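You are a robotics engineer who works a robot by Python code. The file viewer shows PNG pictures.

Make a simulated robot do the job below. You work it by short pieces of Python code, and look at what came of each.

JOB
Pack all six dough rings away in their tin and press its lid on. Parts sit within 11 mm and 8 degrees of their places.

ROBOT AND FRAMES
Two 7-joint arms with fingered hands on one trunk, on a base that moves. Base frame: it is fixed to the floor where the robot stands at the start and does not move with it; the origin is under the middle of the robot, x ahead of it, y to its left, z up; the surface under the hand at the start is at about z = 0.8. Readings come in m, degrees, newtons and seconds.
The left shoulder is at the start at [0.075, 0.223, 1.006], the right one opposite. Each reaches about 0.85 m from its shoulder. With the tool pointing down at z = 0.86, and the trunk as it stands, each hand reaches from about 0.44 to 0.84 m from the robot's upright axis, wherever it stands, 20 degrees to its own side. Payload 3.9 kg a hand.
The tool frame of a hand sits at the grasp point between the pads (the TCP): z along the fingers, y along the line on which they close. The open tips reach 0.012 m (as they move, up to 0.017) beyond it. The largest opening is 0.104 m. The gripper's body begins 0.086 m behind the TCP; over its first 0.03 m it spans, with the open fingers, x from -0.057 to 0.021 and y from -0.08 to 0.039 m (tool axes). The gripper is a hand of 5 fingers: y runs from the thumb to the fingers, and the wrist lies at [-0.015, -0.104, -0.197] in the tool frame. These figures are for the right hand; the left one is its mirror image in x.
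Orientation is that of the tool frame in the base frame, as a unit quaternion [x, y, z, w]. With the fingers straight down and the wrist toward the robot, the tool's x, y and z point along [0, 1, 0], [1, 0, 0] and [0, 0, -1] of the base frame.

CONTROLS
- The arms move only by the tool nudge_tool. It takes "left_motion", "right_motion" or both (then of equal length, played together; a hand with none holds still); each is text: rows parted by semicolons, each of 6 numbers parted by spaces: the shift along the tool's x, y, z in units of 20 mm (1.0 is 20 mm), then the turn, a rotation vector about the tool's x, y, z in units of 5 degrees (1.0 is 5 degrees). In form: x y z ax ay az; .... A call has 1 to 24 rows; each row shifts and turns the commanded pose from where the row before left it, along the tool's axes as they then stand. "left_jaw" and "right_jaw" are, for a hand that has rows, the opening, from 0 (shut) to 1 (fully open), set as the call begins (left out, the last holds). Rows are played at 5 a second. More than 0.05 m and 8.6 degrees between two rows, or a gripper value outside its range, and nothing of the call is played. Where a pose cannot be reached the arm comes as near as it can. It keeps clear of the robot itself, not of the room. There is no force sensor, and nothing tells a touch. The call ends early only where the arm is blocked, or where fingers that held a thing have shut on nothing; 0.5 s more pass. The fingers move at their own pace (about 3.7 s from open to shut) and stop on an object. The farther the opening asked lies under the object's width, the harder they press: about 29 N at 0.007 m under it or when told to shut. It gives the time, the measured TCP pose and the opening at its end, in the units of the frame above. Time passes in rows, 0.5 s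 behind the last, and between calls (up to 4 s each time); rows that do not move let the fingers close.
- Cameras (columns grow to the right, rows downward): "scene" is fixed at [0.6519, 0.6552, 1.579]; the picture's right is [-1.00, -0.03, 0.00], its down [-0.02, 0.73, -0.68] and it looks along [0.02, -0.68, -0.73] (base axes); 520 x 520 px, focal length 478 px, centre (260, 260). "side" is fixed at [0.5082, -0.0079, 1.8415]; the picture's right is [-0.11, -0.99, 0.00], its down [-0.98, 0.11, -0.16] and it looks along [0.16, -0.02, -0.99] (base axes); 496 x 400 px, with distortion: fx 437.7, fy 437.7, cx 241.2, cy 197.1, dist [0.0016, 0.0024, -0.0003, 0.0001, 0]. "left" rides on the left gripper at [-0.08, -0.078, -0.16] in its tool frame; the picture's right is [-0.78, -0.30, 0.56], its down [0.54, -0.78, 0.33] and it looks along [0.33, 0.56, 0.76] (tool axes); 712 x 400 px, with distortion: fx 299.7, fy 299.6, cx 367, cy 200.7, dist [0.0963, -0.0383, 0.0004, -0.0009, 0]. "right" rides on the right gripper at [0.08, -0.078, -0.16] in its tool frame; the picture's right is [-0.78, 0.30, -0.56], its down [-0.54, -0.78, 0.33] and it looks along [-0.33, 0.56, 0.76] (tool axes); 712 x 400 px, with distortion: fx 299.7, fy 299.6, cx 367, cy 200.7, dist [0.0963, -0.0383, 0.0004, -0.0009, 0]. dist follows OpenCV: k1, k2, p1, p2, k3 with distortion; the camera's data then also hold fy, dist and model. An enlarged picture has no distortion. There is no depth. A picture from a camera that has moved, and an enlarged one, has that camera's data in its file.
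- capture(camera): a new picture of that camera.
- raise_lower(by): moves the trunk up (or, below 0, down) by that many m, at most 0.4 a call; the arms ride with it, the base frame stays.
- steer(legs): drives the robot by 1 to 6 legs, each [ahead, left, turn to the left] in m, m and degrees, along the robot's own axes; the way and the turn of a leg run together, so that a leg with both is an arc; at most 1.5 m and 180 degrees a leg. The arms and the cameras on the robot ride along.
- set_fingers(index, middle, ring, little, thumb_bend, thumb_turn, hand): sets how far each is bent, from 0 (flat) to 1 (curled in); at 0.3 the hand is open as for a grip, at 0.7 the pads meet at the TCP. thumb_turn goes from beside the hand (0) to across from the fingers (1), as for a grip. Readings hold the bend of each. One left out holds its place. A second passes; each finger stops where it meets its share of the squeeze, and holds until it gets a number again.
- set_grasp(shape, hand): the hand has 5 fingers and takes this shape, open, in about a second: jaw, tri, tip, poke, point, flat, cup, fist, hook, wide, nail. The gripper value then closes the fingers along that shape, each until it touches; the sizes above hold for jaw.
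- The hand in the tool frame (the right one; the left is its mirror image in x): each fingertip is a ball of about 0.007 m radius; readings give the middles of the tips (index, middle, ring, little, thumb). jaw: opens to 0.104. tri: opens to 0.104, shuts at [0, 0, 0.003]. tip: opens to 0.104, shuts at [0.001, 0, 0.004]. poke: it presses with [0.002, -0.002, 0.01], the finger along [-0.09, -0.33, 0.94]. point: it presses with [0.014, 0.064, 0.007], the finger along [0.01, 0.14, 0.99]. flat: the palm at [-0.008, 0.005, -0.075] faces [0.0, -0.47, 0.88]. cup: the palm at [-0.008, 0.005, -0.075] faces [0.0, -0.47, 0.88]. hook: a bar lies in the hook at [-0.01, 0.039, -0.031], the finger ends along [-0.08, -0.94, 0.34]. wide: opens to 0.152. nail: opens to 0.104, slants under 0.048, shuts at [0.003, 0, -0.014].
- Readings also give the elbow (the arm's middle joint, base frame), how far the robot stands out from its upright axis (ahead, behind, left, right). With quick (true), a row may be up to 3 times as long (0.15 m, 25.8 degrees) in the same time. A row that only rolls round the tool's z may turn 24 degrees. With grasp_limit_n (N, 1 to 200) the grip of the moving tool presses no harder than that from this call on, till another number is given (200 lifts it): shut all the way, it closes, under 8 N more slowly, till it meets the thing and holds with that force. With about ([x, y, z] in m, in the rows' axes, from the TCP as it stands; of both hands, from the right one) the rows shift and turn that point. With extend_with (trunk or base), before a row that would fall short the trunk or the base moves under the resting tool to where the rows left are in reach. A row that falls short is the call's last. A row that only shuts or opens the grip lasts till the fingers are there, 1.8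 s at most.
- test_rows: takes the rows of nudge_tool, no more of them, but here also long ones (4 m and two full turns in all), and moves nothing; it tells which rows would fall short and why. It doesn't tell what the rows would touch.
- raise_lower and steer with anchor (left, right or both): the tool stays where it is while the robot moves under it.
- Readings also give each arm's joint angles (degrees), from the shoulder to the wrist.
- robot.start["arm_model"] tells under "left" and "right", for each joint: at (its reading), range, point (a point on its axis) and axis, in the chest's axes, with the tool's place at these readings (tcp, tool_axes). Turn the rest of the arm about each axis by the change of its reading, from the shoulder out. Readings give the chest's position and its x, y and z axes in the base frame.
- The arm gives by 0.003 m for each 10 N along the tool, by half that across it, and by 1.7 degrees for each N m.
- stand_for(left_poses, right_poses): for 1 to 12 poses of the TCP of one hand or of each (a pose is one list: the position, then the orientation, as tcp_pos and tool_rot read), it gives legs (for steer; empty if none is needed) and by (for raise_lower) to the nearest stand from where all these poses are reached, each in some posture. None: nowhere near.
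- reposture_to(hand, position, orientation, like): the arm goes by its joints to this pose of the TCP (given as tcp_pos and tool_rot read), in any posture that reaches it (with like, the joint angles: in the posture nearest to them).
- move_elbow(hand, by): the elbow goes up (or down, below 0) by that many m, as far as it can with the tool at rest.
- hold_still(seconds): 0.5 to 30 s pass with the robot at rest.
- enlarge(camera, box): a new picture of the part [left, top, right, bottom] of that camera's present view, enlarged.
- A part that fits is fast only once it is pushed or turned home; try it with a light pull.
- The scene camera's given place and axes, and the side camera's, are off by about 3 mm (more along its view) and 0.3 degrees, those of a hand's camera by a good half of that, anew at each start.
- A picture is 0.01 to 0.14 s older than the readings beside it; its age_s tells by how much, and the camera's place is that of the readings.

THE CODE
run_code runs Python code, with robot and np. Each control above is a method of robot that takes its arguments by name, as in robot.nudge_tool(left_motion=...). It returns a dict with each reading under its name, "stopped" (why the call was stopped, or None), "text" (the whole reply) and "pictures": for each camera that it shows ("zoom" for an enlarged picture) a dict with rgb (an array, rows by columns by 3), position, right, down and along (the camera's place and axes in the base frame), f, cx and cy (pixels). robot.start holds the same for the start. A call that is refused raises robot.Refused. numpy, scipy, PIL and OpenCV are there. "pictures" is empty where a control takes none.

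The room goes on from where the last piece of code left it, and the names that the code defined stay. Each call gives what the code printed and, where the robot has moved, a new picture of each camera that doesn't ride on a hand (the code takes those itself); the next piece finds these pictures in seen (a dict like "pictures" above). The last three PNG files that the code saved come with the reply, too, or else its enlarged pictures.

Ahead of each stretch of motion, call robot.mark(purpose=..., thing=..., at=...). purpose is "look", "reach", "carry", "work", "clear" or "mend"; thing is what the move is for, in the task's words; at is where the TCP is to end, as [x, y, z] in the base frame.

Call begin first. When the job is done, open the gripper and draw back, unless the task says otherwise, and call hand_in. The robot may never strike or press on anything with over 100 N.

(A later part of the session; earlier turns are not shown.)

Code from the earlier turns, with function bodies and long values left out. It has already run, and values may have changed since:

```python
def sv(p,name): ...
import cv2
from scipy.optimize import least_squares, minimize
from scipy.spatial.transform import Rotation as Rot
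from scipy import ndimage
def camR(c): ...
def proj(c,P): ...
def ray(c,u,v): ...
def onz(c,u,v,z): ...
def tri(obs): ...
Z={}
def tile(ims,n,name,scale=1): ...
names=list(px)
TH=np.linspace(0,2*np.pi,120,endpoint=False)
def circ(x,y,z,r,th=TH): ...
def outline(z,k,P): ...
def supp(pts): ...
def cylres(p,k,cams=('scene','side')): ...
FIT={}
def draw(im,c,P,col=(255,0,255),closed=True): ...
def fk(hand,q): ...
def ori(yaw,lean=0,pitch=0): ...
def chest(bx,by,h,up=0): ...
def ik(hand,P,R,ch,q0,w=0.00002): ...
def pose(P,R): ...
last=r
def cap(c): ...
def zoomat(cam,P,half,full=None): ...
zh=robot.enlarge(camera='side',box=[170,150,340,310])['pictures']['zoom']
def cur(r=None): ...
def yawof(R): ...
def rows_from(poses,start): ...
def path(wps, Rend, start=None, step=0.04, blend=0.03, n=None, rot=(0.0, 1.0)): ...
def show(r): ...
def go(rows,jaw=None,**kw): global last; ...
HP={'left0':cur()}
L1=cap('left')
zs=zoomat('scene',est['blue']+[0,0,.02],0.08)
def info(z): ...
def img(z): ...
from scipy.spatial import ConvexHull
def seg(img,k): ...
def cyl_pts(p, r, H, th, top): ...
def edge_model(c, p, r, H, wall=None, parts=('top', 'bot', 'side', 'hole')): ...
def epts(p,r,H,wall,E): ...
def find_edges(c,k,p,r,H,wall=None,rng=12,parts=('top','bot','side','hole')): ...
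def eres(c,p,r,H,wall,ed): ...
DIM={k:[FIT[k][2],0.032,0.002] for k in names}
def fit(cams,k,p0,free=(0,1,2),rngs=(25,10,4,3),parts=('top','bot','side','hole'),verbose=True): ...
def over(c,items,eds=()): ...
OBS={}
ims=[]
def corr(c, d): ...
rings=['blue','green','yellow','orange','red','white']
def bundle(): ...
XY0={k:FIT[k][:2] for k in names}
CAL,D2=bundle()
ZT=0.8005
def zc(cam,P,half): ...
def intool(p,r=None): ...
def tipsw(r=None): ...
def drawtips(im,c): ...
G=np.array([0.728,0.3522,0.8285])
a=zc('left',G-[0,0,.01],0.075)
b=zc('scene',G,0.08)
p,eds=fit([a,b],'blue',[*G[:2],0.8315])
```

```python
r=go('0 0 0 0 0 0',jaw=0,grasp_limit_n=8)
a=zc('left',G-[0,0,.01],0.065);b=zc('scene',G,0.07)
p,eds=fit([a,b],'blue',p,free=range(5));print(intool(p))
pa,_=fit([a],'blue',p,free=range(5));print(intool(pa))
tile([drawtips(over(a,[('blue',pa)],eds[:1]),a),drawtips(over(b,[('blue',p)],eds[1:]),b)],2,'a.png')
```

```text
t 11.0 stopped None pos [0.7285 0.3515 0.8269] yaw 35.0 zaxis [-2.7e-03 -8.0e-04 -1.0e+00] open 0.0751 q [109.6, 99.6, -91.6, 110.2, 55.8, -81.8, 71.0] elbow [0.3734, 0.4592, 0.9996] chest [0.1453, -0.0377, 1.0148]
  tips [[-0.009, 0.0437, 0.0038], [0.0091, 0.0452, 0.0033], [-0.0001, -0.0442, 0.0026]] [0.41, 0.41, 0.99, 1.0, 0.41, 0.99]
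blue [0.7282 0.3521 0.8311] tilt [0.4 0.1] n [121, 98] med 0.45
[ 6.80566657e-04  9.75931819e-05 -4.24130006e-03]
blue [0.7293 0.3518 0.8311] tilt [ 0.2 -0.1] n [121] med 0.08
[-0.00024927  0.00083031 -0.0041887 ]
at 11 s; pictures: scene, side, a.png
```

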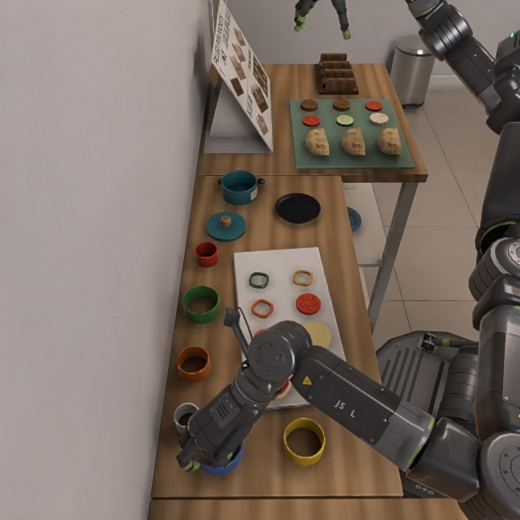

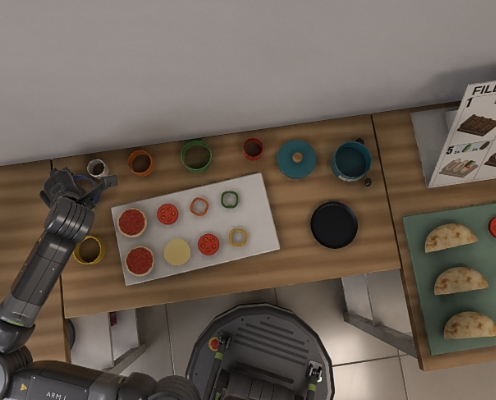

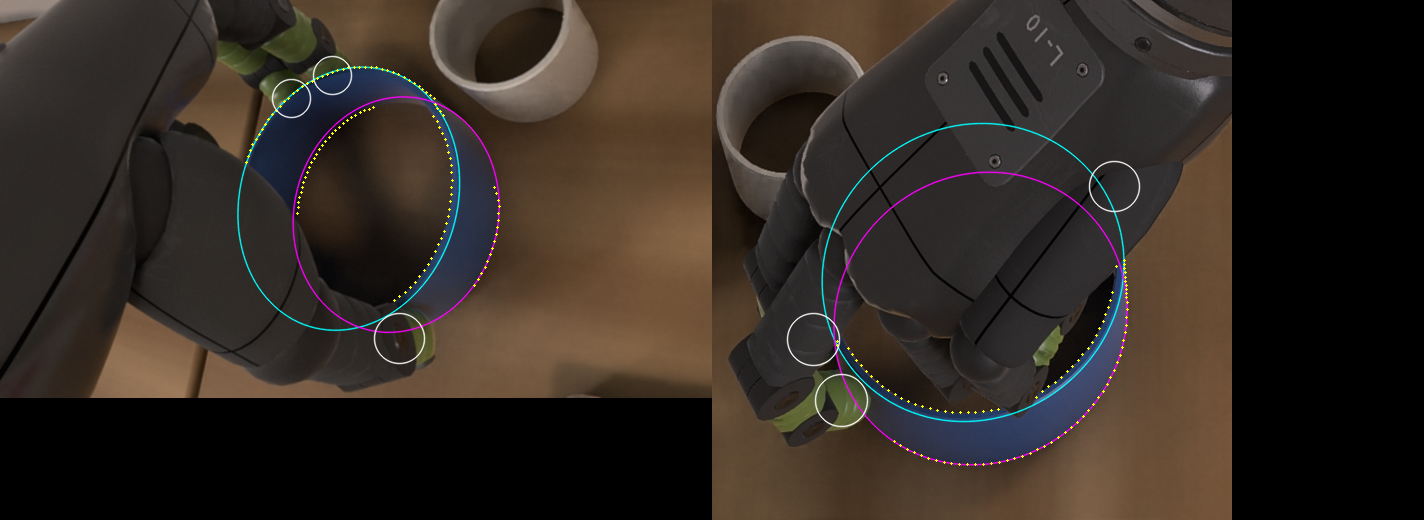

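```python
TIN=np.array([0.7300,-0.2948,ZT+0.041]);YT=5
def tilt_tool(p):
    P,R=cur();return R.T@Rot.from_rotvec([p[3],p[4],0]).as_matrix()[:,2]
def hover_meas(k,off,tinparts=('top','bot','side')):
    P,R=cur();p0=P+R@off;C=(p0+TIN)/2-[0,0,.018]
    cams=[zc('left',C,0.075),zc('scene',C,0.075),zc('side',C,0.075),zc('right',C,0.075)]
    res={};ims=[]
    for c,n in zip(cams,('left','scene','side','right')):
        try:
            print(n,end=': ')
            if n=='left':
                p,e=fit([c],k,p0,free=range(5));pl=p.copy()
                print('      ',end='');t,e2=fit([c],'tin',TIN,free=(0,1),rngs=(12,6,3),parts=tinparts)
            else:
                p,e=fit([c],k,pl,free=(0,1),rngs=(12,6,3))
                print('      ',end='');t,e2=fit([c],'tin',TIN,free=(0,1),rngs=(12,6,3),parts=tinparts)
            bot=cyl_pts(p,0,DIM[k][1],np.zeros(1),0)[0];res[n]=(p,t,bot);print('      bottom - tin (mm)',((bot-t[:3])*1000).round(1))
            ims.append(over(c,[(k,p),('tin',t)],e+e2))
        except Exception as ex: print('fail',ex);ims.append(img(c))
    print('in tool',intool(pl).round(4),tilt_tool(pl).round(3))
    tile(ims,2,'a.png');return res,cams
off=intool(pa)
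H=TIN+[0,0,0.039]-ori(YT)@(off*[1,1,0])
robot.mark(purpose='carry',thing='largest (blue) dough ring into the tin',at=[H[0],H[1],0.854])
P,_=cur()
rows=path([[P[0],P[1],0.915],[H[0],H[1],0.92],H],ori(YT),blend=0.045,rot=(0.06,0.93));print(len(rows.split(';')))
r=go(rows)
res,cams=hover_meas('blue',off)
```

```text
24
t 16.8 stopped None pos [ 0.7281 -0.2924  0.8776] yaw 5.1 zaxis [ 0.0054  0.0059 -1.    ] open 0.074 q [111.3, 2.9, -89.5, 61.7, 59.0, -92.9, 86.0] elbow [0.5643, 0.0108, 1.0514] chest [0.1455, -0.0426, 1.0133]
  tips [[-0.009, 0.0437, 0.0038], [0.008, 0.0434, 0.0049], [-0.0001, -0.0442, 0.0026]] [0.41, 0.41, 1.0, 1.0, 0.42, 0.99]
left: blue [ 0.7297 -0.2922  0.8832] tilt [-0.2 -0.6] n [148] med 0.39
      tin [ 0.73   -0.2941  0.8415] tilt [0. 0.] n [59] med 0.47
      bottom - tin (mm) [-0.   1.9 10.7]
scene: blue [ 0.7296 -0.2932  0.8832] tilt [-0.2 -0.6] n [183] med 0.35
      tin [ 0.7301 -0.2952  0.8415] tilt [0. 0.] n [96] med 0.16
      bottom - tin (mm) [-0.2  2.  10.7]
side: blue [ 0.7298 -0.293   0.8832] tilt [-0.2 -0.6] n [70] med 0.31
      tin [ 0.7308 -0.2967  0.8415] tilt [0. 0.] n [12] med 0.79
      bottom - tin (mm) [-0.7  3.6 10.7]
right: blue [ 0.7272 -0.2916  0.8832] tilt [-0.2 -0.6] n [75] med 0.28
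      tin [ 0.7276 -0.2935  0.8415] tilt [0. 0.] n [29] med 0.11
      bottom - tin (mm) [-0.1  1.8 10.7]
in tool [ 0.0001  0.0016 -0.0056] [ 0.009 -0.003 -1.   ]
at 17 s; pictures: scene, side, a.png
```

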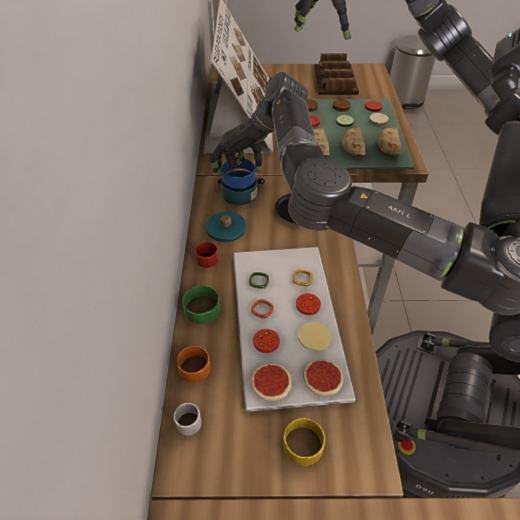

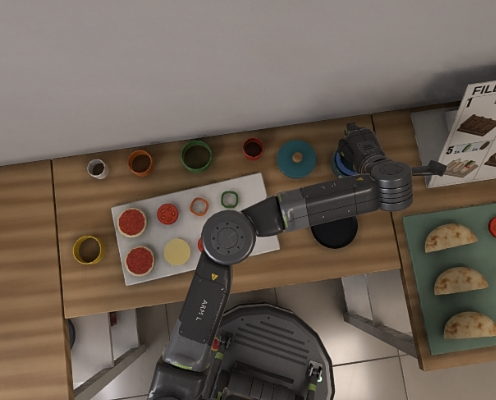

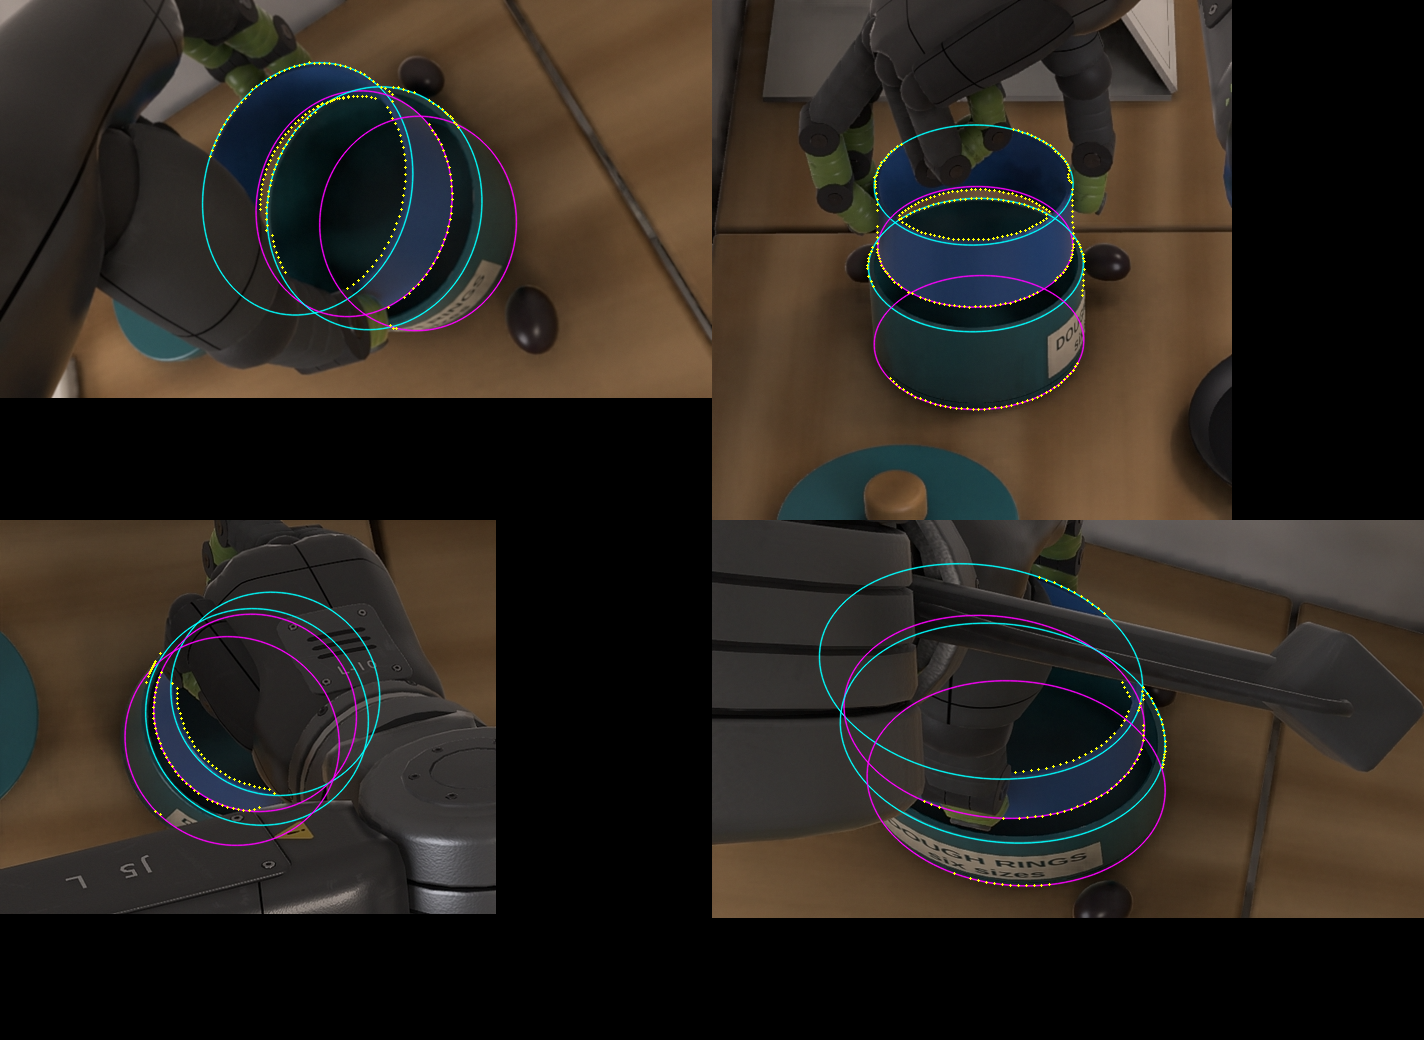

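```python
def rel(ds,dR=None):
    P,R=cur();n=len(ds)
    return rows_from([(P+np.array(d)/1000.,(Rot.from_rotvec(np.array(dR)*min(1,(i+1)/2 if n>1 else 1)).as_matrix()@R if dR is not None else R)) for i,d in enumerate(ds)],(P,R))
off=intool(res['left'][0])
r=go(rel([[0.1,-1.3,-3.5],[0.1,-1.9,-7.5]]))
res,cams=hover_meas('blue',off)
```

```text
t 17.5 stopped None pos [ 0.7296 -0.2957  0.8721] yaw 5.1 zaxis [ 0.0054  0.0059 -1.    ] open 0.073 q [110.6, 2.6, -89.7, 61.4, 58.6, -92.4, 86.2] elbow [0.5657, 0.0103, 1.046] chest [0.1455, -0.0428, 1.0133]
  tips [[-0.009, 0.0437, 0.0038], [0.008, 0.0434, 0.0049], [-0.0001, -0.0442, 0.0026]] [0.41, 0.41, 1.0, 1.0, 0.43, 0.99]
left: blue [ 0.7299 -0.2939  0.8772] tilt [-0.3 -0.3] n [146] med 0.26
      tin [ 0.7272 -0.295   0.8415] tilt [0. 0.] n [43] med 1.09
      bottom - tin (mm) [2.8 1.  4.8]
scene: blue [ 0.7298 -0.2941  0.8772] tilt [-0.3 -0.3] n [151] med 0.33
      tin [ 0.73   -0.2953  0.8415] tilt [0. 0.] n [90] med 0.43
      bottom - tin (mm) [-0.1  1.   4.8]
side: blue [ 0.7298 -0.295   0.8772] tilt [-0.3 -0.3] n [70] med 0.29
      tin [ 0.7296 -0.2953  0.8415] tilt [0. 0.] n [15] med 1.08
      bottom - tin (mm) [0.4 0.1 4.8]
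right: blue [ 0.7269 -0.2938  0.8772] tilt [-0.3 -0.3] n [63] med 0.39
      tin [ 0.7276 -0.2935  0.8415] tilt [0. 0.] n [26] med 0.11
      bottom - tin (mm) [-0.5 -0.4  4.8]
in tool [ 0.0018  0.0005 -0.0051] [ 0.011  0.001 -1.   ]
at 18 s; pictures: scene, side, a.png
```

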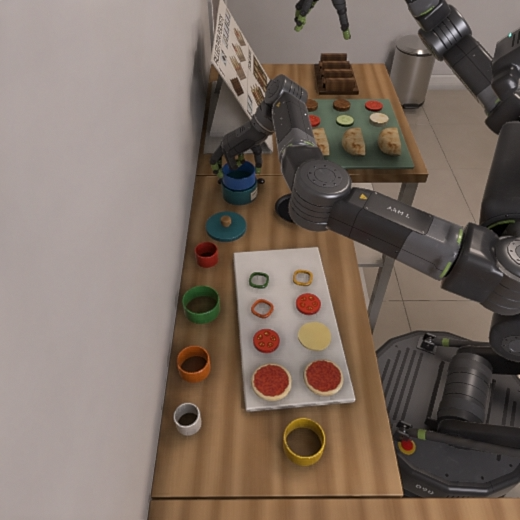

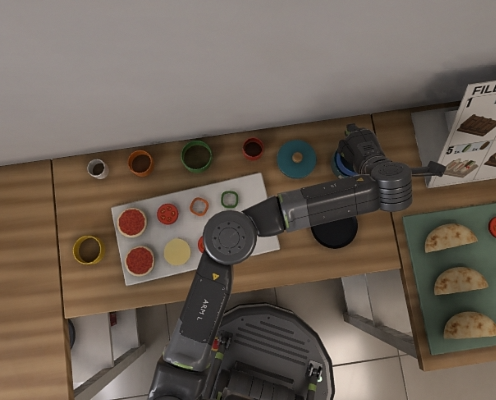

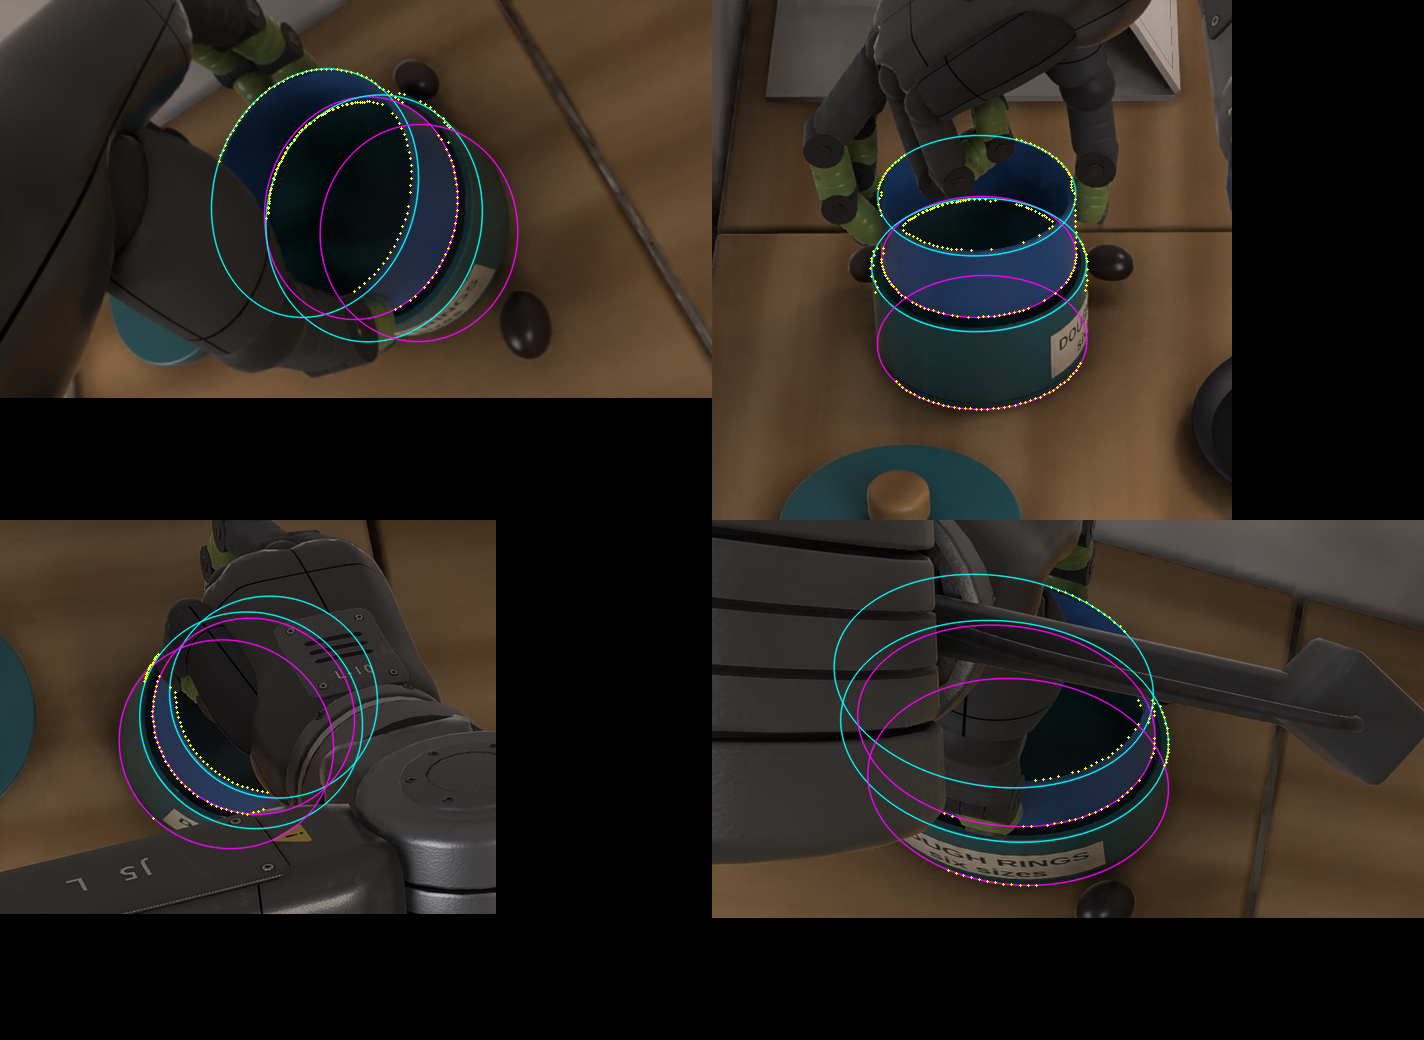

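```python
t,_=fit([corr(Z['tin','side'],CAL['side'])],'tin',TIN,free=(0,1))
LOC={'scene':TIN-[0.7301,-0.2952,TIN[2]],'right':TIN-[0.7276,-0.2935,TIN[2]],'side':TIN-t[:3],'left':np.zeros(3)}
RPOSE={k:cams[3][k] for k in('position','right','down','along')}
def zt(cam,P,half):
    c=zc(cam,P,half)
    if cam=='right': c.update(RPOSE)
    c['position']=c['position']+LOC[cam];return c
r=go(rel([[0,0,-4],[0,0,-8.5],[0,0,-13],[0,0,-16.3]]))
def look(k,p0,half=0.065,parts=('top','bot','side','hole'),free=(0,1,2),rngs=(12,6,3)):
    C=TIN-[0,0,.005];cams=[zt(n,C,half) for n in('left','scene','side','right')]
    p,e=fit(cams[1:],k,p0,free=free,rngs=rngs,parts=parts)
    tile([img(cams[0])]+[over(c,[],[x]) for c,x in zip(cams[1:],e)],2,'a.png');return p,cams
P,R=cur();p,cams=look('blue',P+R@off,parts=('top','side'))
fit(cams[1:2],'tin',TIN,free=(0,1),rngs=(6,3),parts=('bot','side'))
```

```text
tin [ 0.73   -0.2949  0.8415] tilt [0. 0.] n [98] med 0.08
t 18.6 stopped None pos [ 0.7288 -0.2951  0.8556] yaw 5.1 zaxis [ 0.0054  0.0059 -1.    ] open 0.0746 q [109.1, 2.8, -90.1, 62.1, 57.5, -91.7, 87.3] elbow [0.5651, 0.0115, 1.0385] chest [0.1455, -0.0427, 1.0133]
  tips [[-0.009, 0.0437, 0.0038], [0.0092, 0.0438, 0.0038], [-0.0022, -0.0448, 0.0034]] [0.41, 0.42, 1.0, 1.0, 0.41, 0.98]
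blue [ 0.7298 -0.297   0.8597] tilt [0. 0.] n [51, 0, 22] med 0.44
tin [ 0.7299 -0.2949  0.8415] tilt [0. 0.] n [49] med 0.04
at 19 s; pictures: scene, side, a.png
```

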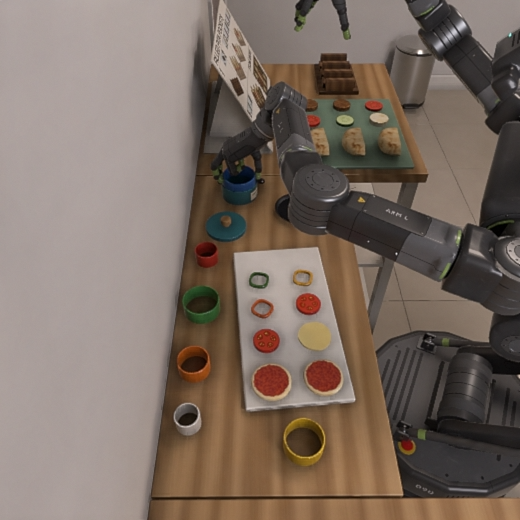

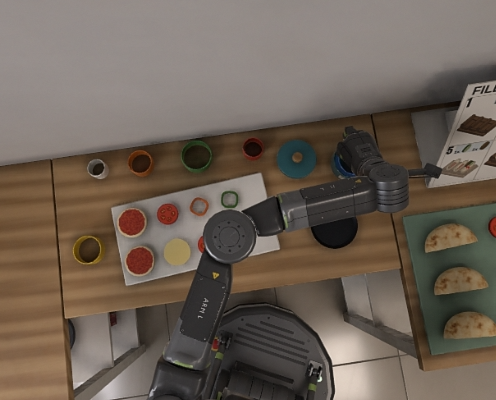

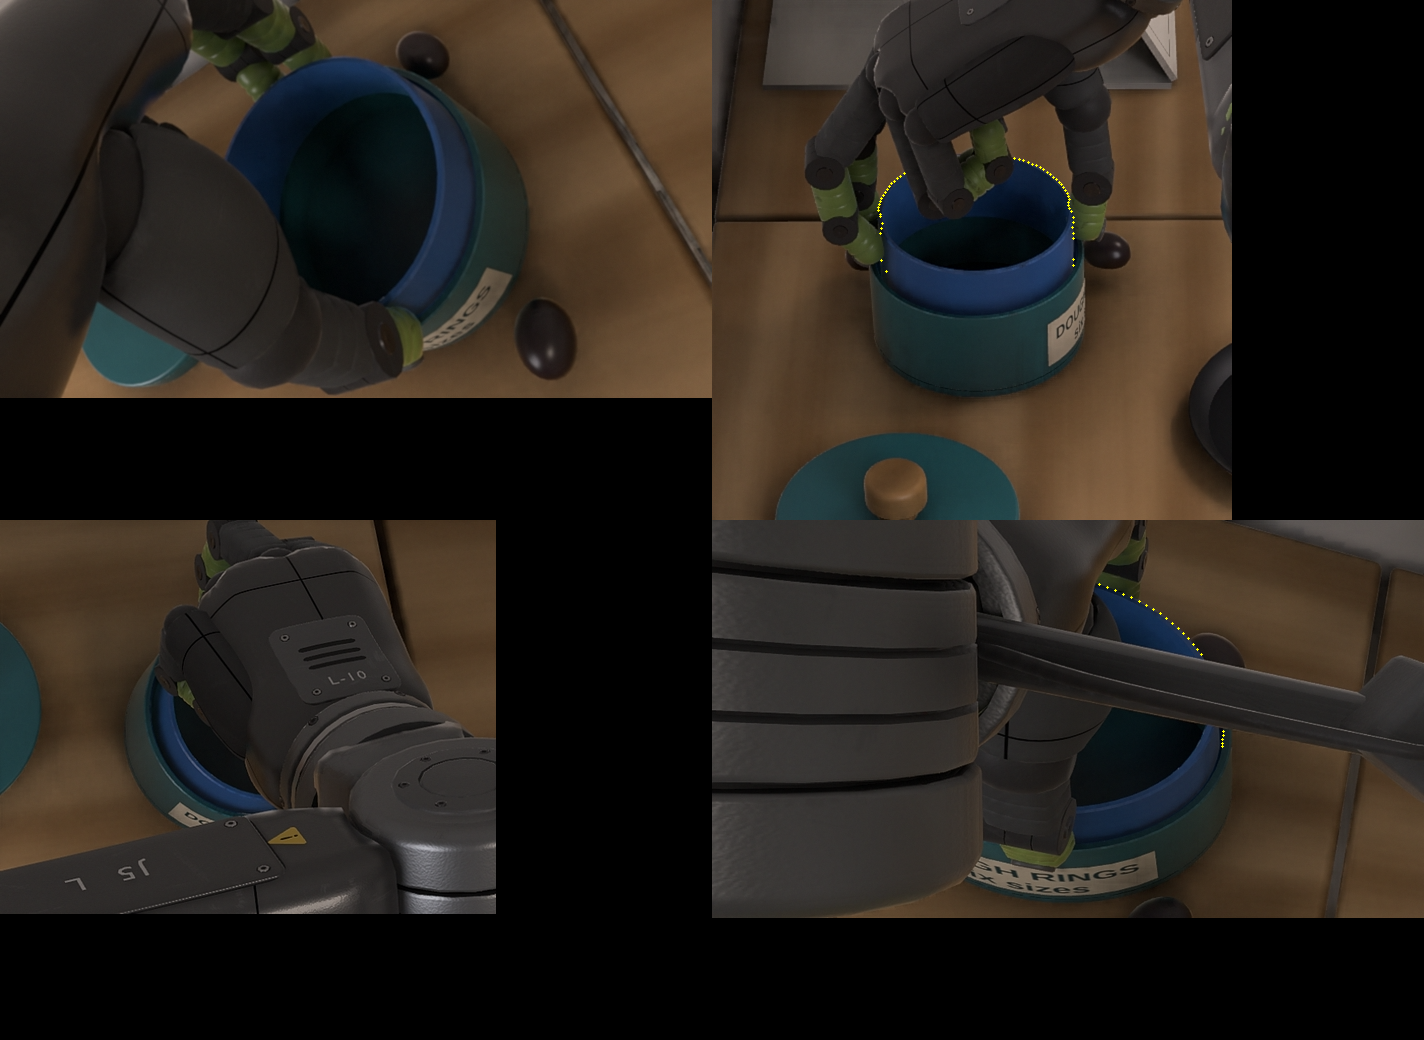

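```python
P,_=cur()
robot.mark(purpose='clear',thing='largest (blue) dough ring in the tin',at=P.tolist())
r=go('0 0 0 0 0 0',jaw=0.83)
cams=[zt(n,TIN-[0,0,.005],0.065) for n in('left','scene','side','right')]
def ringnow(k,p0=None):
    p0=p0 if p0 is not None else [*CAL['xy',k],ZT+DIM[k][1]]
    cs=[zc(n,np.array(p0[:3])-[0,0,.012],0.07) for n in('scene','side')]
    p,e=fit(cs,k,p0,free=(0,1));return p,[over(c,[(k,p)],[x]) for c,x in zip(cs,e)]
pg,ims=ringnow('green')
tile([img(c) for c in cams]+ims,3,'a.png',0.85)
```

```text
t 20.1 stopped None pos [ 0.7289 -0.2949  0.8559] yaw 5.1 zaxis [ 0.0054  0.0059 -1.    ] open 0.0856 q [109.1, 2.8, -90.1, 62.0, 57.5, -91.7, 87.2] elbow [0.5677, 0.0128, 1.037] chest [0.1454, -0.0427, 1.0133]
  tips [[-0.0096, 0.0501, 0.0043], [0.0082, 0.05, 0.0039], [0.0001, -0.052, 0.0038]] [0.37, 0.37, 0.96, 0.97, 0.38, 0.98]
green [0.7853 0.0705 0.8315] tilt [0. 0.] n [163, 141] med 0.39
at 20 s; pictures: scene, side, a.png
```

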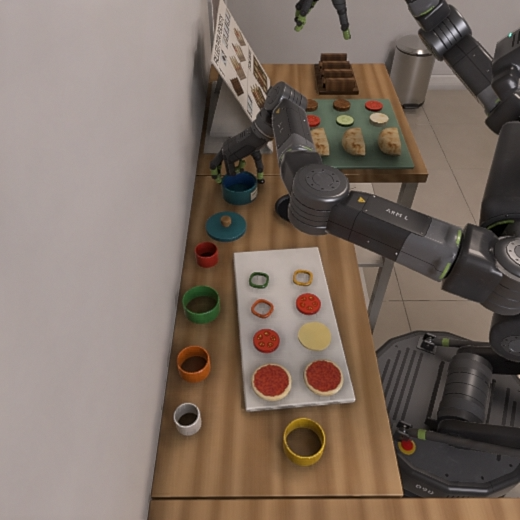

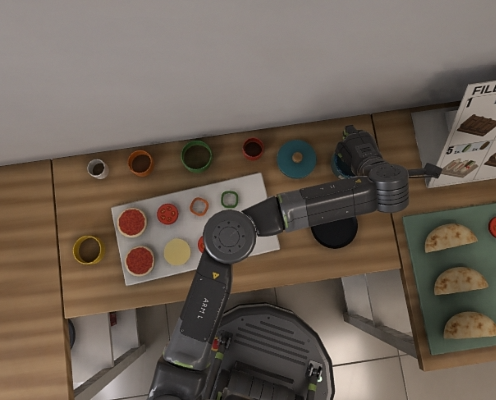

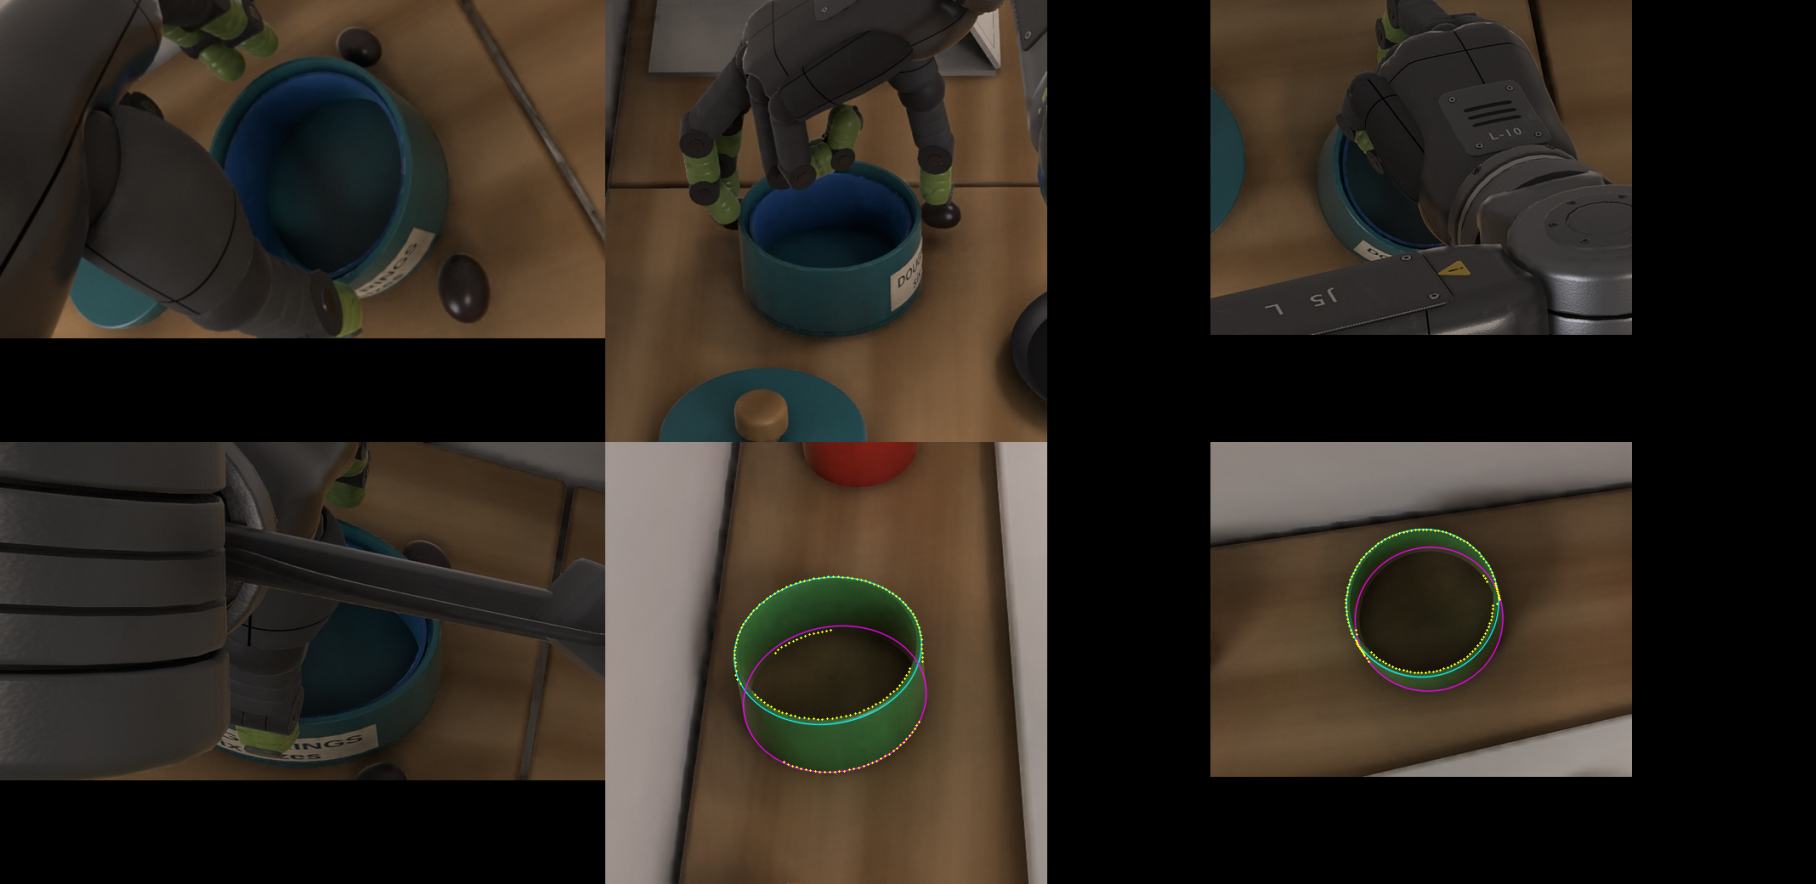

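```python
P0,R0_=HP['left0'];zhc=corr(zh,CAL['side'])
cp=np.array([R0_.T@(onz(zhc,u,v,1.278)-P0) for u,v in[(345,263),(378,300),(379,313),(352,332),(318,296)]]);print(cp.round(3))
for y in(54,58,60,62):print(y,((cp@ori(y).T)@[1,0.033,0]).max().round(4))
print([onz(corr(Z['green','side'],CAL['side']),u,v,ZT).round(4) for u,v in[(250,96),(250,88)]])
G=np.array([pg[0],pg[1],0.8295]);YG=59
robot.mark(purpose='reach',thing='second (green) dough ring',at=G.tolist())
P,_=cur()
rows=path([[P[0],P[1],0.895],[G[0]-0.03,G[1]-0.02,0.895],G+[-0.006,0,0.033]],ori(YG),blend=0.035,rot=(0.06,0.9))
tr=robot.test_rows(left_motion=rows)['text'];print(len(rows.split(';')),tr)
if tr.startswith('every row'):
    r=go(rows)
    a=zc('left',G-[0,0,.01],0.085);b=zc('scene',G+[0,0,.06],0.14);c=zc('side',G+[0,-0.04,.08],0.13)
    p,eds=fit([a],'green',pg);print(intool(p))
    tile([over(a,[('green',p)],eds),img(b),img(c)],3,'a.png')
```

```text
[[-0.081 -0.066 -0.173]
 [-0.102 -0.079 -0.173]
 [-0.105 -0.085 -0.173]
 [-0.094 -0.098 -0.173]
 [-0.072 -0.086 -0.173]]
54 0.0324
58 0.041
60 0.0453
62 0.0495
[array([0.8369, 0.0685, 0.8005]), array([0.8403, 0.0682, 0.8005])]
15 every row is in reach
left fingertips at the last pose, as now bent (base frame): [[0.813, 0.109, 0.857], [0.798, 0.118, 0.857], [0.754, 0.078, 0.918], [0.743, 0.083, 0.924], [0.753, 0.027, 0.858]]
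t 24.4 stopped None pos [0.7767 0.0715 0.86  ] yaw 58.8 zaxis [ 1.9e-03 -5.0e-04 -1.0e+00] open 0.0856 q [127.7, 45.1, -116.4, 91.7, 76.3, -102.3, 123.6] elbow [0.5647, 0.2573, 1.0987] chest [0.1454, -0.0409, 1.0144]
  tips [[-0.0096, 0.0501, 0.0043], [0.0082, 0.05, 0.0039], [0.0001, -0.052, 0.0038]] [0.37, 0.37, 0.95, 0.96, 0.38, 0.98]
green [0.7864 0.0723 0.8307] tilt [0. 0.] n [123] med 0.18
[-0.00786545  0.00566954  0.02929237]
at 24 s; pictures: scene, side
```

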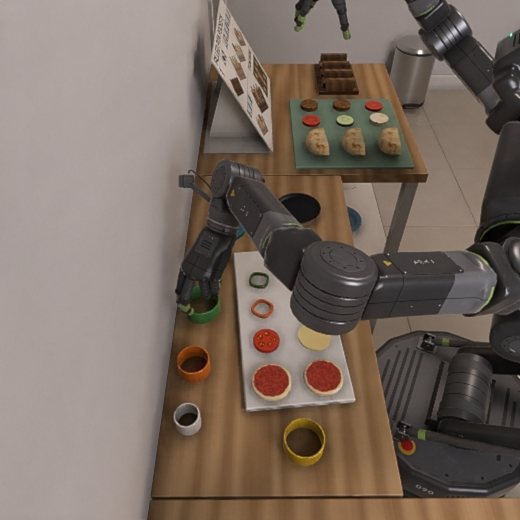

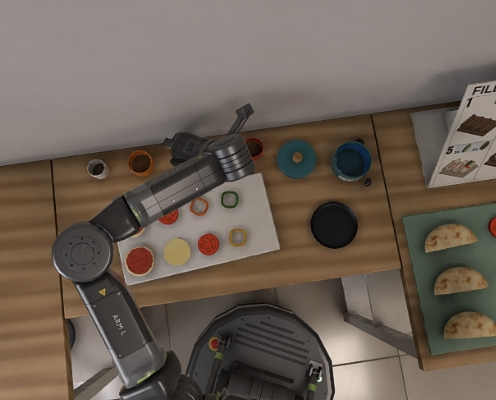

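```python
def wallline(im,c,z):
    draw(im,c,np.array([[0.838-0.033*(y-0.07),y,z] for y in np.linspace(-0.2,0.4,10)]),(255,0,0),False);return im
ib,ic=img(b),img(c)
for z in(0.88,1.035):wallline(ib,b,z);wallline(ic,c,z)
tile([ib,ic,over(a,[('green',p)],eds)],2,'a.png')
pgl=p.copy()
def nested(k,p0,free=(0,1,2),save=True):
    cs=[zt(n,TIN-[0,0,.01],0.06) for n in('scene','side','right')]
    t,_=fit(cs,'tin',TIN,free=(0,1),rngs=(10,5,3))
    p,e=fit(cs,k,p0,free=free,rngs=(10,5,3,2),parts=('top',));print('  rel tin',((p[:3]-t[:3])*1000).round(1))
    ims=[]
    for c_,x in zip(cs,e):
        im=over(c_,[],[x]);ims.append(cv2.convertScaleAbs(im,alpha=1.6))
    if save: tile(ims,3,'b.png',0.9)
    return p,t,cs
N={};N['blue'],t,cs=nested('blue',TIN-[0,0,.007])
```

```text
tin [ 0.7296 -0.2957  0.8415] tilt [0. 0.] n [0, 98, 96] med 0.51
blue [ 0.7295 -0.2951  0.8361] tilt [0. 0.] n [0, 49, 36] med 0.2
  rel tin [-0.1  0.6 -5.4]
at 24 s; pictures: a.png, b.png
```

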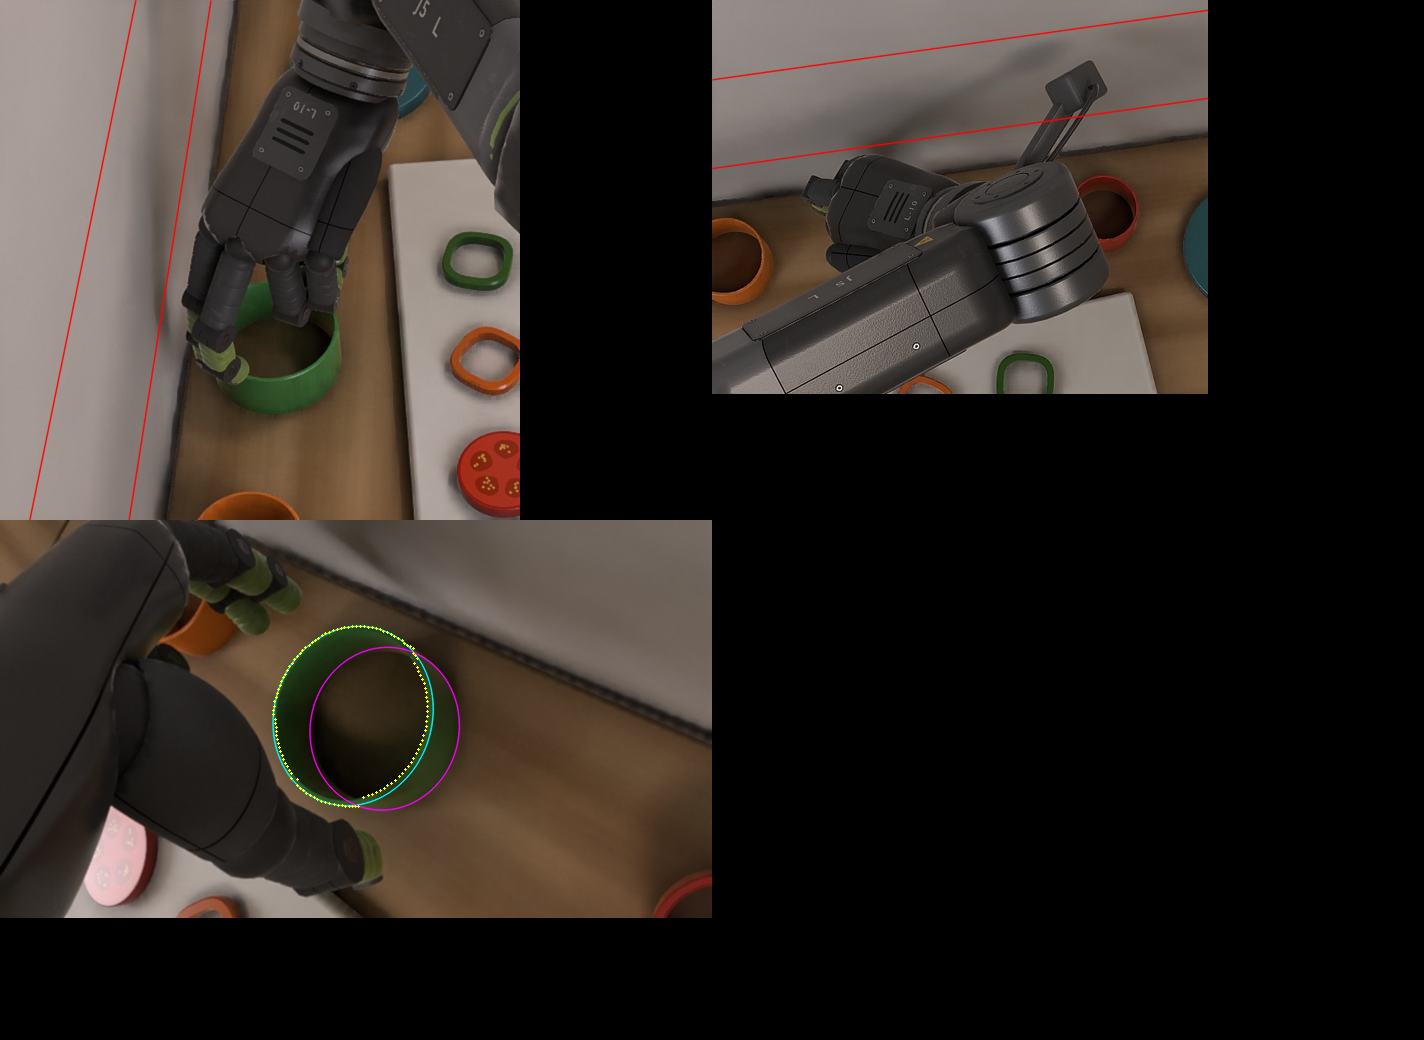

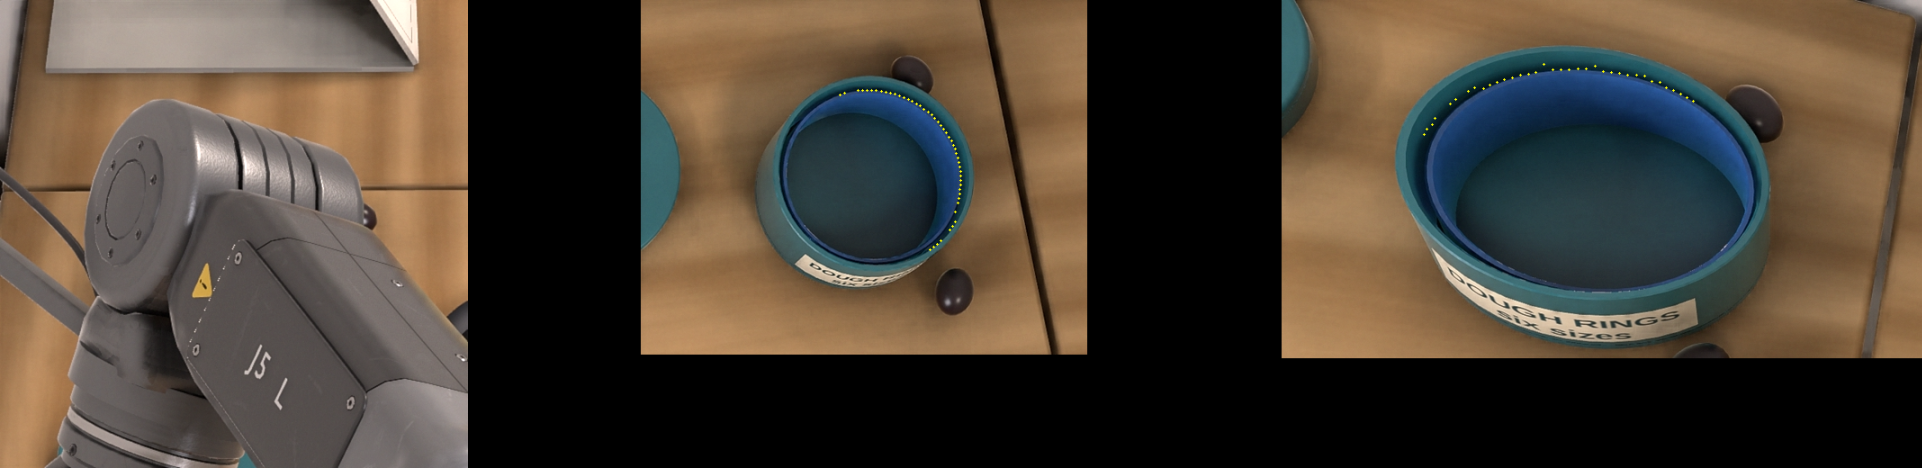

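```python
CS_blue=cs
def grasp(k,pl,yaw,zin=-0.002,lim=8):
    global pa
    R=ori(yaw);G=np.array(pl[:3])-R@np.array([0,0.0007,zin]);P,_=cur()
    go(path([[G[0],G[1],P[2]-0.006],G],R,step=0.016,blend=0.008))
    a=zc('left',G-[0,0,.01],0.065);p,_=fit([a],k,pl);o=intool(p);print('before closing',o.round(4))
    if np.linalg.norm(o[:2])<0.003 and abs(o[2]-zin)<0.002:
        go('0 0 0 0 0 0',jaw=0,grasp_limit_n=lim)
    else: print('NOT CLOSED')
    a=zc('left',G-[0,0,.01],0.055);b=zc('scene',G,0.07)
    pa,eds=fit([a],k,p,free=range(5));print('held',intool(pa).round(4))
    tile([drawtips(over(a,[(k,pa)],eds),a),img(b)],2,'a.png')
grasp('green',pgl,59)
```

```text
t 25.6 stopped None pos [0.7898 0.0703 0.8304] yaw 59.0 zaxis [ 0.  0. -1.] open 0.0856 q [124.2, 43.9, -117.9, 88.9, 74.9, -98.7, 124.0] elbow [0.5705, 0.2477, 1.0851] chest [0.1448, -0.0394, 1.0156]
  tips [[-0.0096, 0.0501, 0.0043], [0.0082, 0.05, 0.0039], [0.0001, -0.052, 0.0038]] [0.37, 0.37, 0.95, 0.96, 0.38, 0.98]
green [0.7879 0.0725 0.8314] tilt [0. 0.] n [75] med 0.1
before closing [ 0.0028  0.0009 -0.001 ]
t 27.3 stopped None pos [0.7898 0.0704 0.8306] yaw 59.0 zaxis [ 0.  0. -1.] open 0.0655 q [124.2, 43.9, -117.9, 88.9, 74.9, -98.7, 124.0] elbow [0.5705, 0.2477, 1.0851] chest [0.1448, -0.0394, 1.0156]
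  tips [[-0.0094, 0.0384, 0.0041], [0.0097, 0.0416, 0.0047], [-0.0001, -0.0396, 0.0032]] [0.45, 0.43, 0.99, 1.0, 0.45, 0.99]
green [0.7885 0.0751 0.8313] tilt [0.3 0. ] n [70] med 0.1
held [ 0.0035  0.0033 -0.0007]
at 27 s; pictures: scene, side, a.png
```

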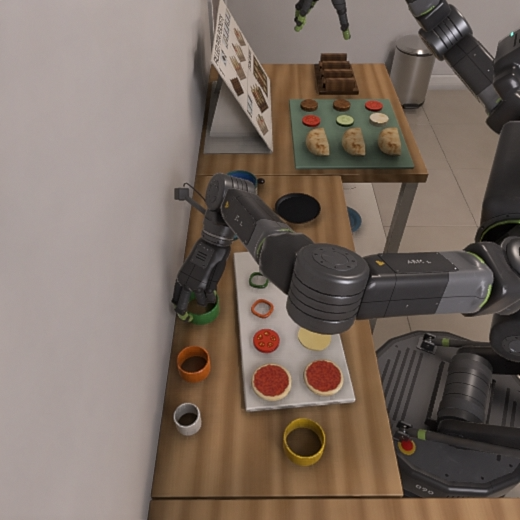

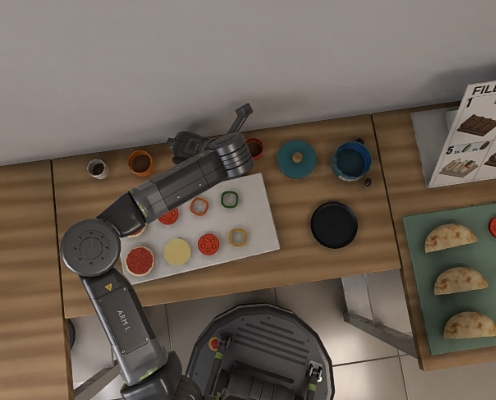

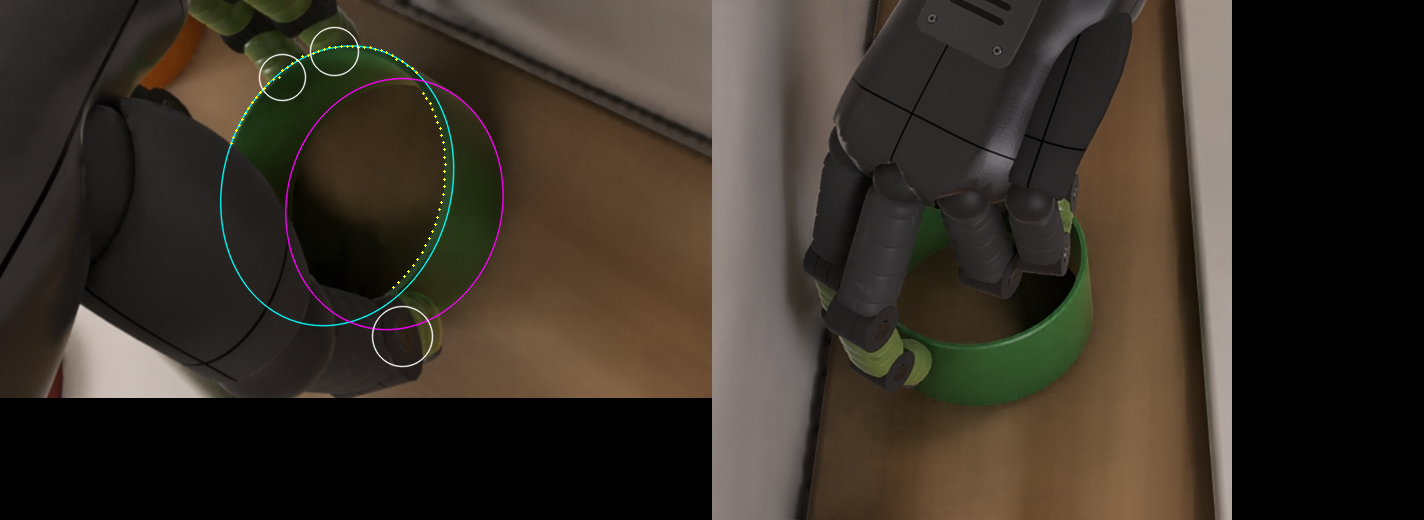

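```python
def carry(k,target,zbot,thing,back=0.008,via=None):
    global off
    off=intool(pa);P,_=cur();R=ori(YT)
    H=np.array([target[0],target[1],zbot+DIM[k][1]])-R@off
    robot.mark(purpose='carry',thing=thing,at=[H[0],H[1],0.855])
    w=[[P[0]-back,P[1],0.905]]+([via] if via else [])+[[H[0],H[1],0.912],H]
    rows=path(w,R,blend=0.035,rot=(0.1,0.92))
    tr=robot.test_rows(left_motion=rows)['text'];print(len(rows.split(';')),tr.split('\n')[0])
    assert tr.startswith('every row'),tr
    go(rows)
def held(k,target,zref):
    P,R=cur();p0=P+R@off;C=(p0+TIN)/2-[0,0,.015]
    cams=[zt(n,C,0.065) for n in('left','scene','side','right')]
    pl,e0=fit(cams[:1],k,p0,free=range(5));print('  in tool',intool(pl).round(4))
    p,e=fit(cams[1:],k,pl,free=(0,1,2),rngs=(12,6,3))
    p5,_=fit(cams[1:],k,p,free=range(5),rngs=(4,3))
    t,_=fit(cams[1:2],'tin',TIN,free=(0,1),rngs=(12,6,3),parts=('bot','side'))
    for q in(pl,p,p5):
        bot=cyl_pts(q,0,DIM[k][1],np.zeros(1),0)[0];print('  bottom - target mm',((bot-[target[0],target[1],zref])*1000).round(1))
    tile([cv2.convertScaleAbs(over(c,[(k,q)],[x]),alpha=1.4) for c,x,q in zip(cams,e0+e,[pl,p,p,p])],2,'a.png');return pl,p,cams
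ZR=0.8358
carry('green',TIN,TIN[2]+0.004,'second (green) dough ring into the blue one in the tin')
pl,p,cams=held('green',TIN,ZR)
```

```text
16 every row is in reach
t 31.5 stopped None pos [ 0.727  -0.2971  0.8743] yaw 4.9 zaxis [-0.0014 -0.0015 -1.    ] open 0.0642 q [120.5, 0.9, -107.0, 61.0, 76.0, -82.8, 90.1] elbow [0.5508, 0.0065, 1.0957] chest [0.1466, -0.0409, 1.0137]
  tips [[-0.0094, 0.0384, 0.0041], [0.0097, 0.0416, 0.0047], [-0.0001, -0.0396, 0.0032]] [0.45, 0.43, 1.0, 1.0, 0.47, 0.99]
green [ 0.7281 -0.2937  0.8778] tilt [-0.6  0.3] n [148] med 0.33
  in tool [ 0.0033  0.0014 -0.0035]
green [ 0.7277 -0.2939  0.8772] tilt [-0.6  0.3] n [171, 80, 68] med 0.14
green [ 0.7277 -0.294   0.8772] tilt [-0.3  0.4] n [170, 80, 66] med 0.25
tin [ 0.7299 -0.2949  0.8415] tilt [0. 0.] n [50] med 0.03
  bottom - target mm [-2.1  0.8 11. ]
  bottom - target mm [-2.5  0.5 10.4]
  bottom - target mm [-2.5  0.6 10.5]
at 32 s; pictures: scene, side, a.png
```

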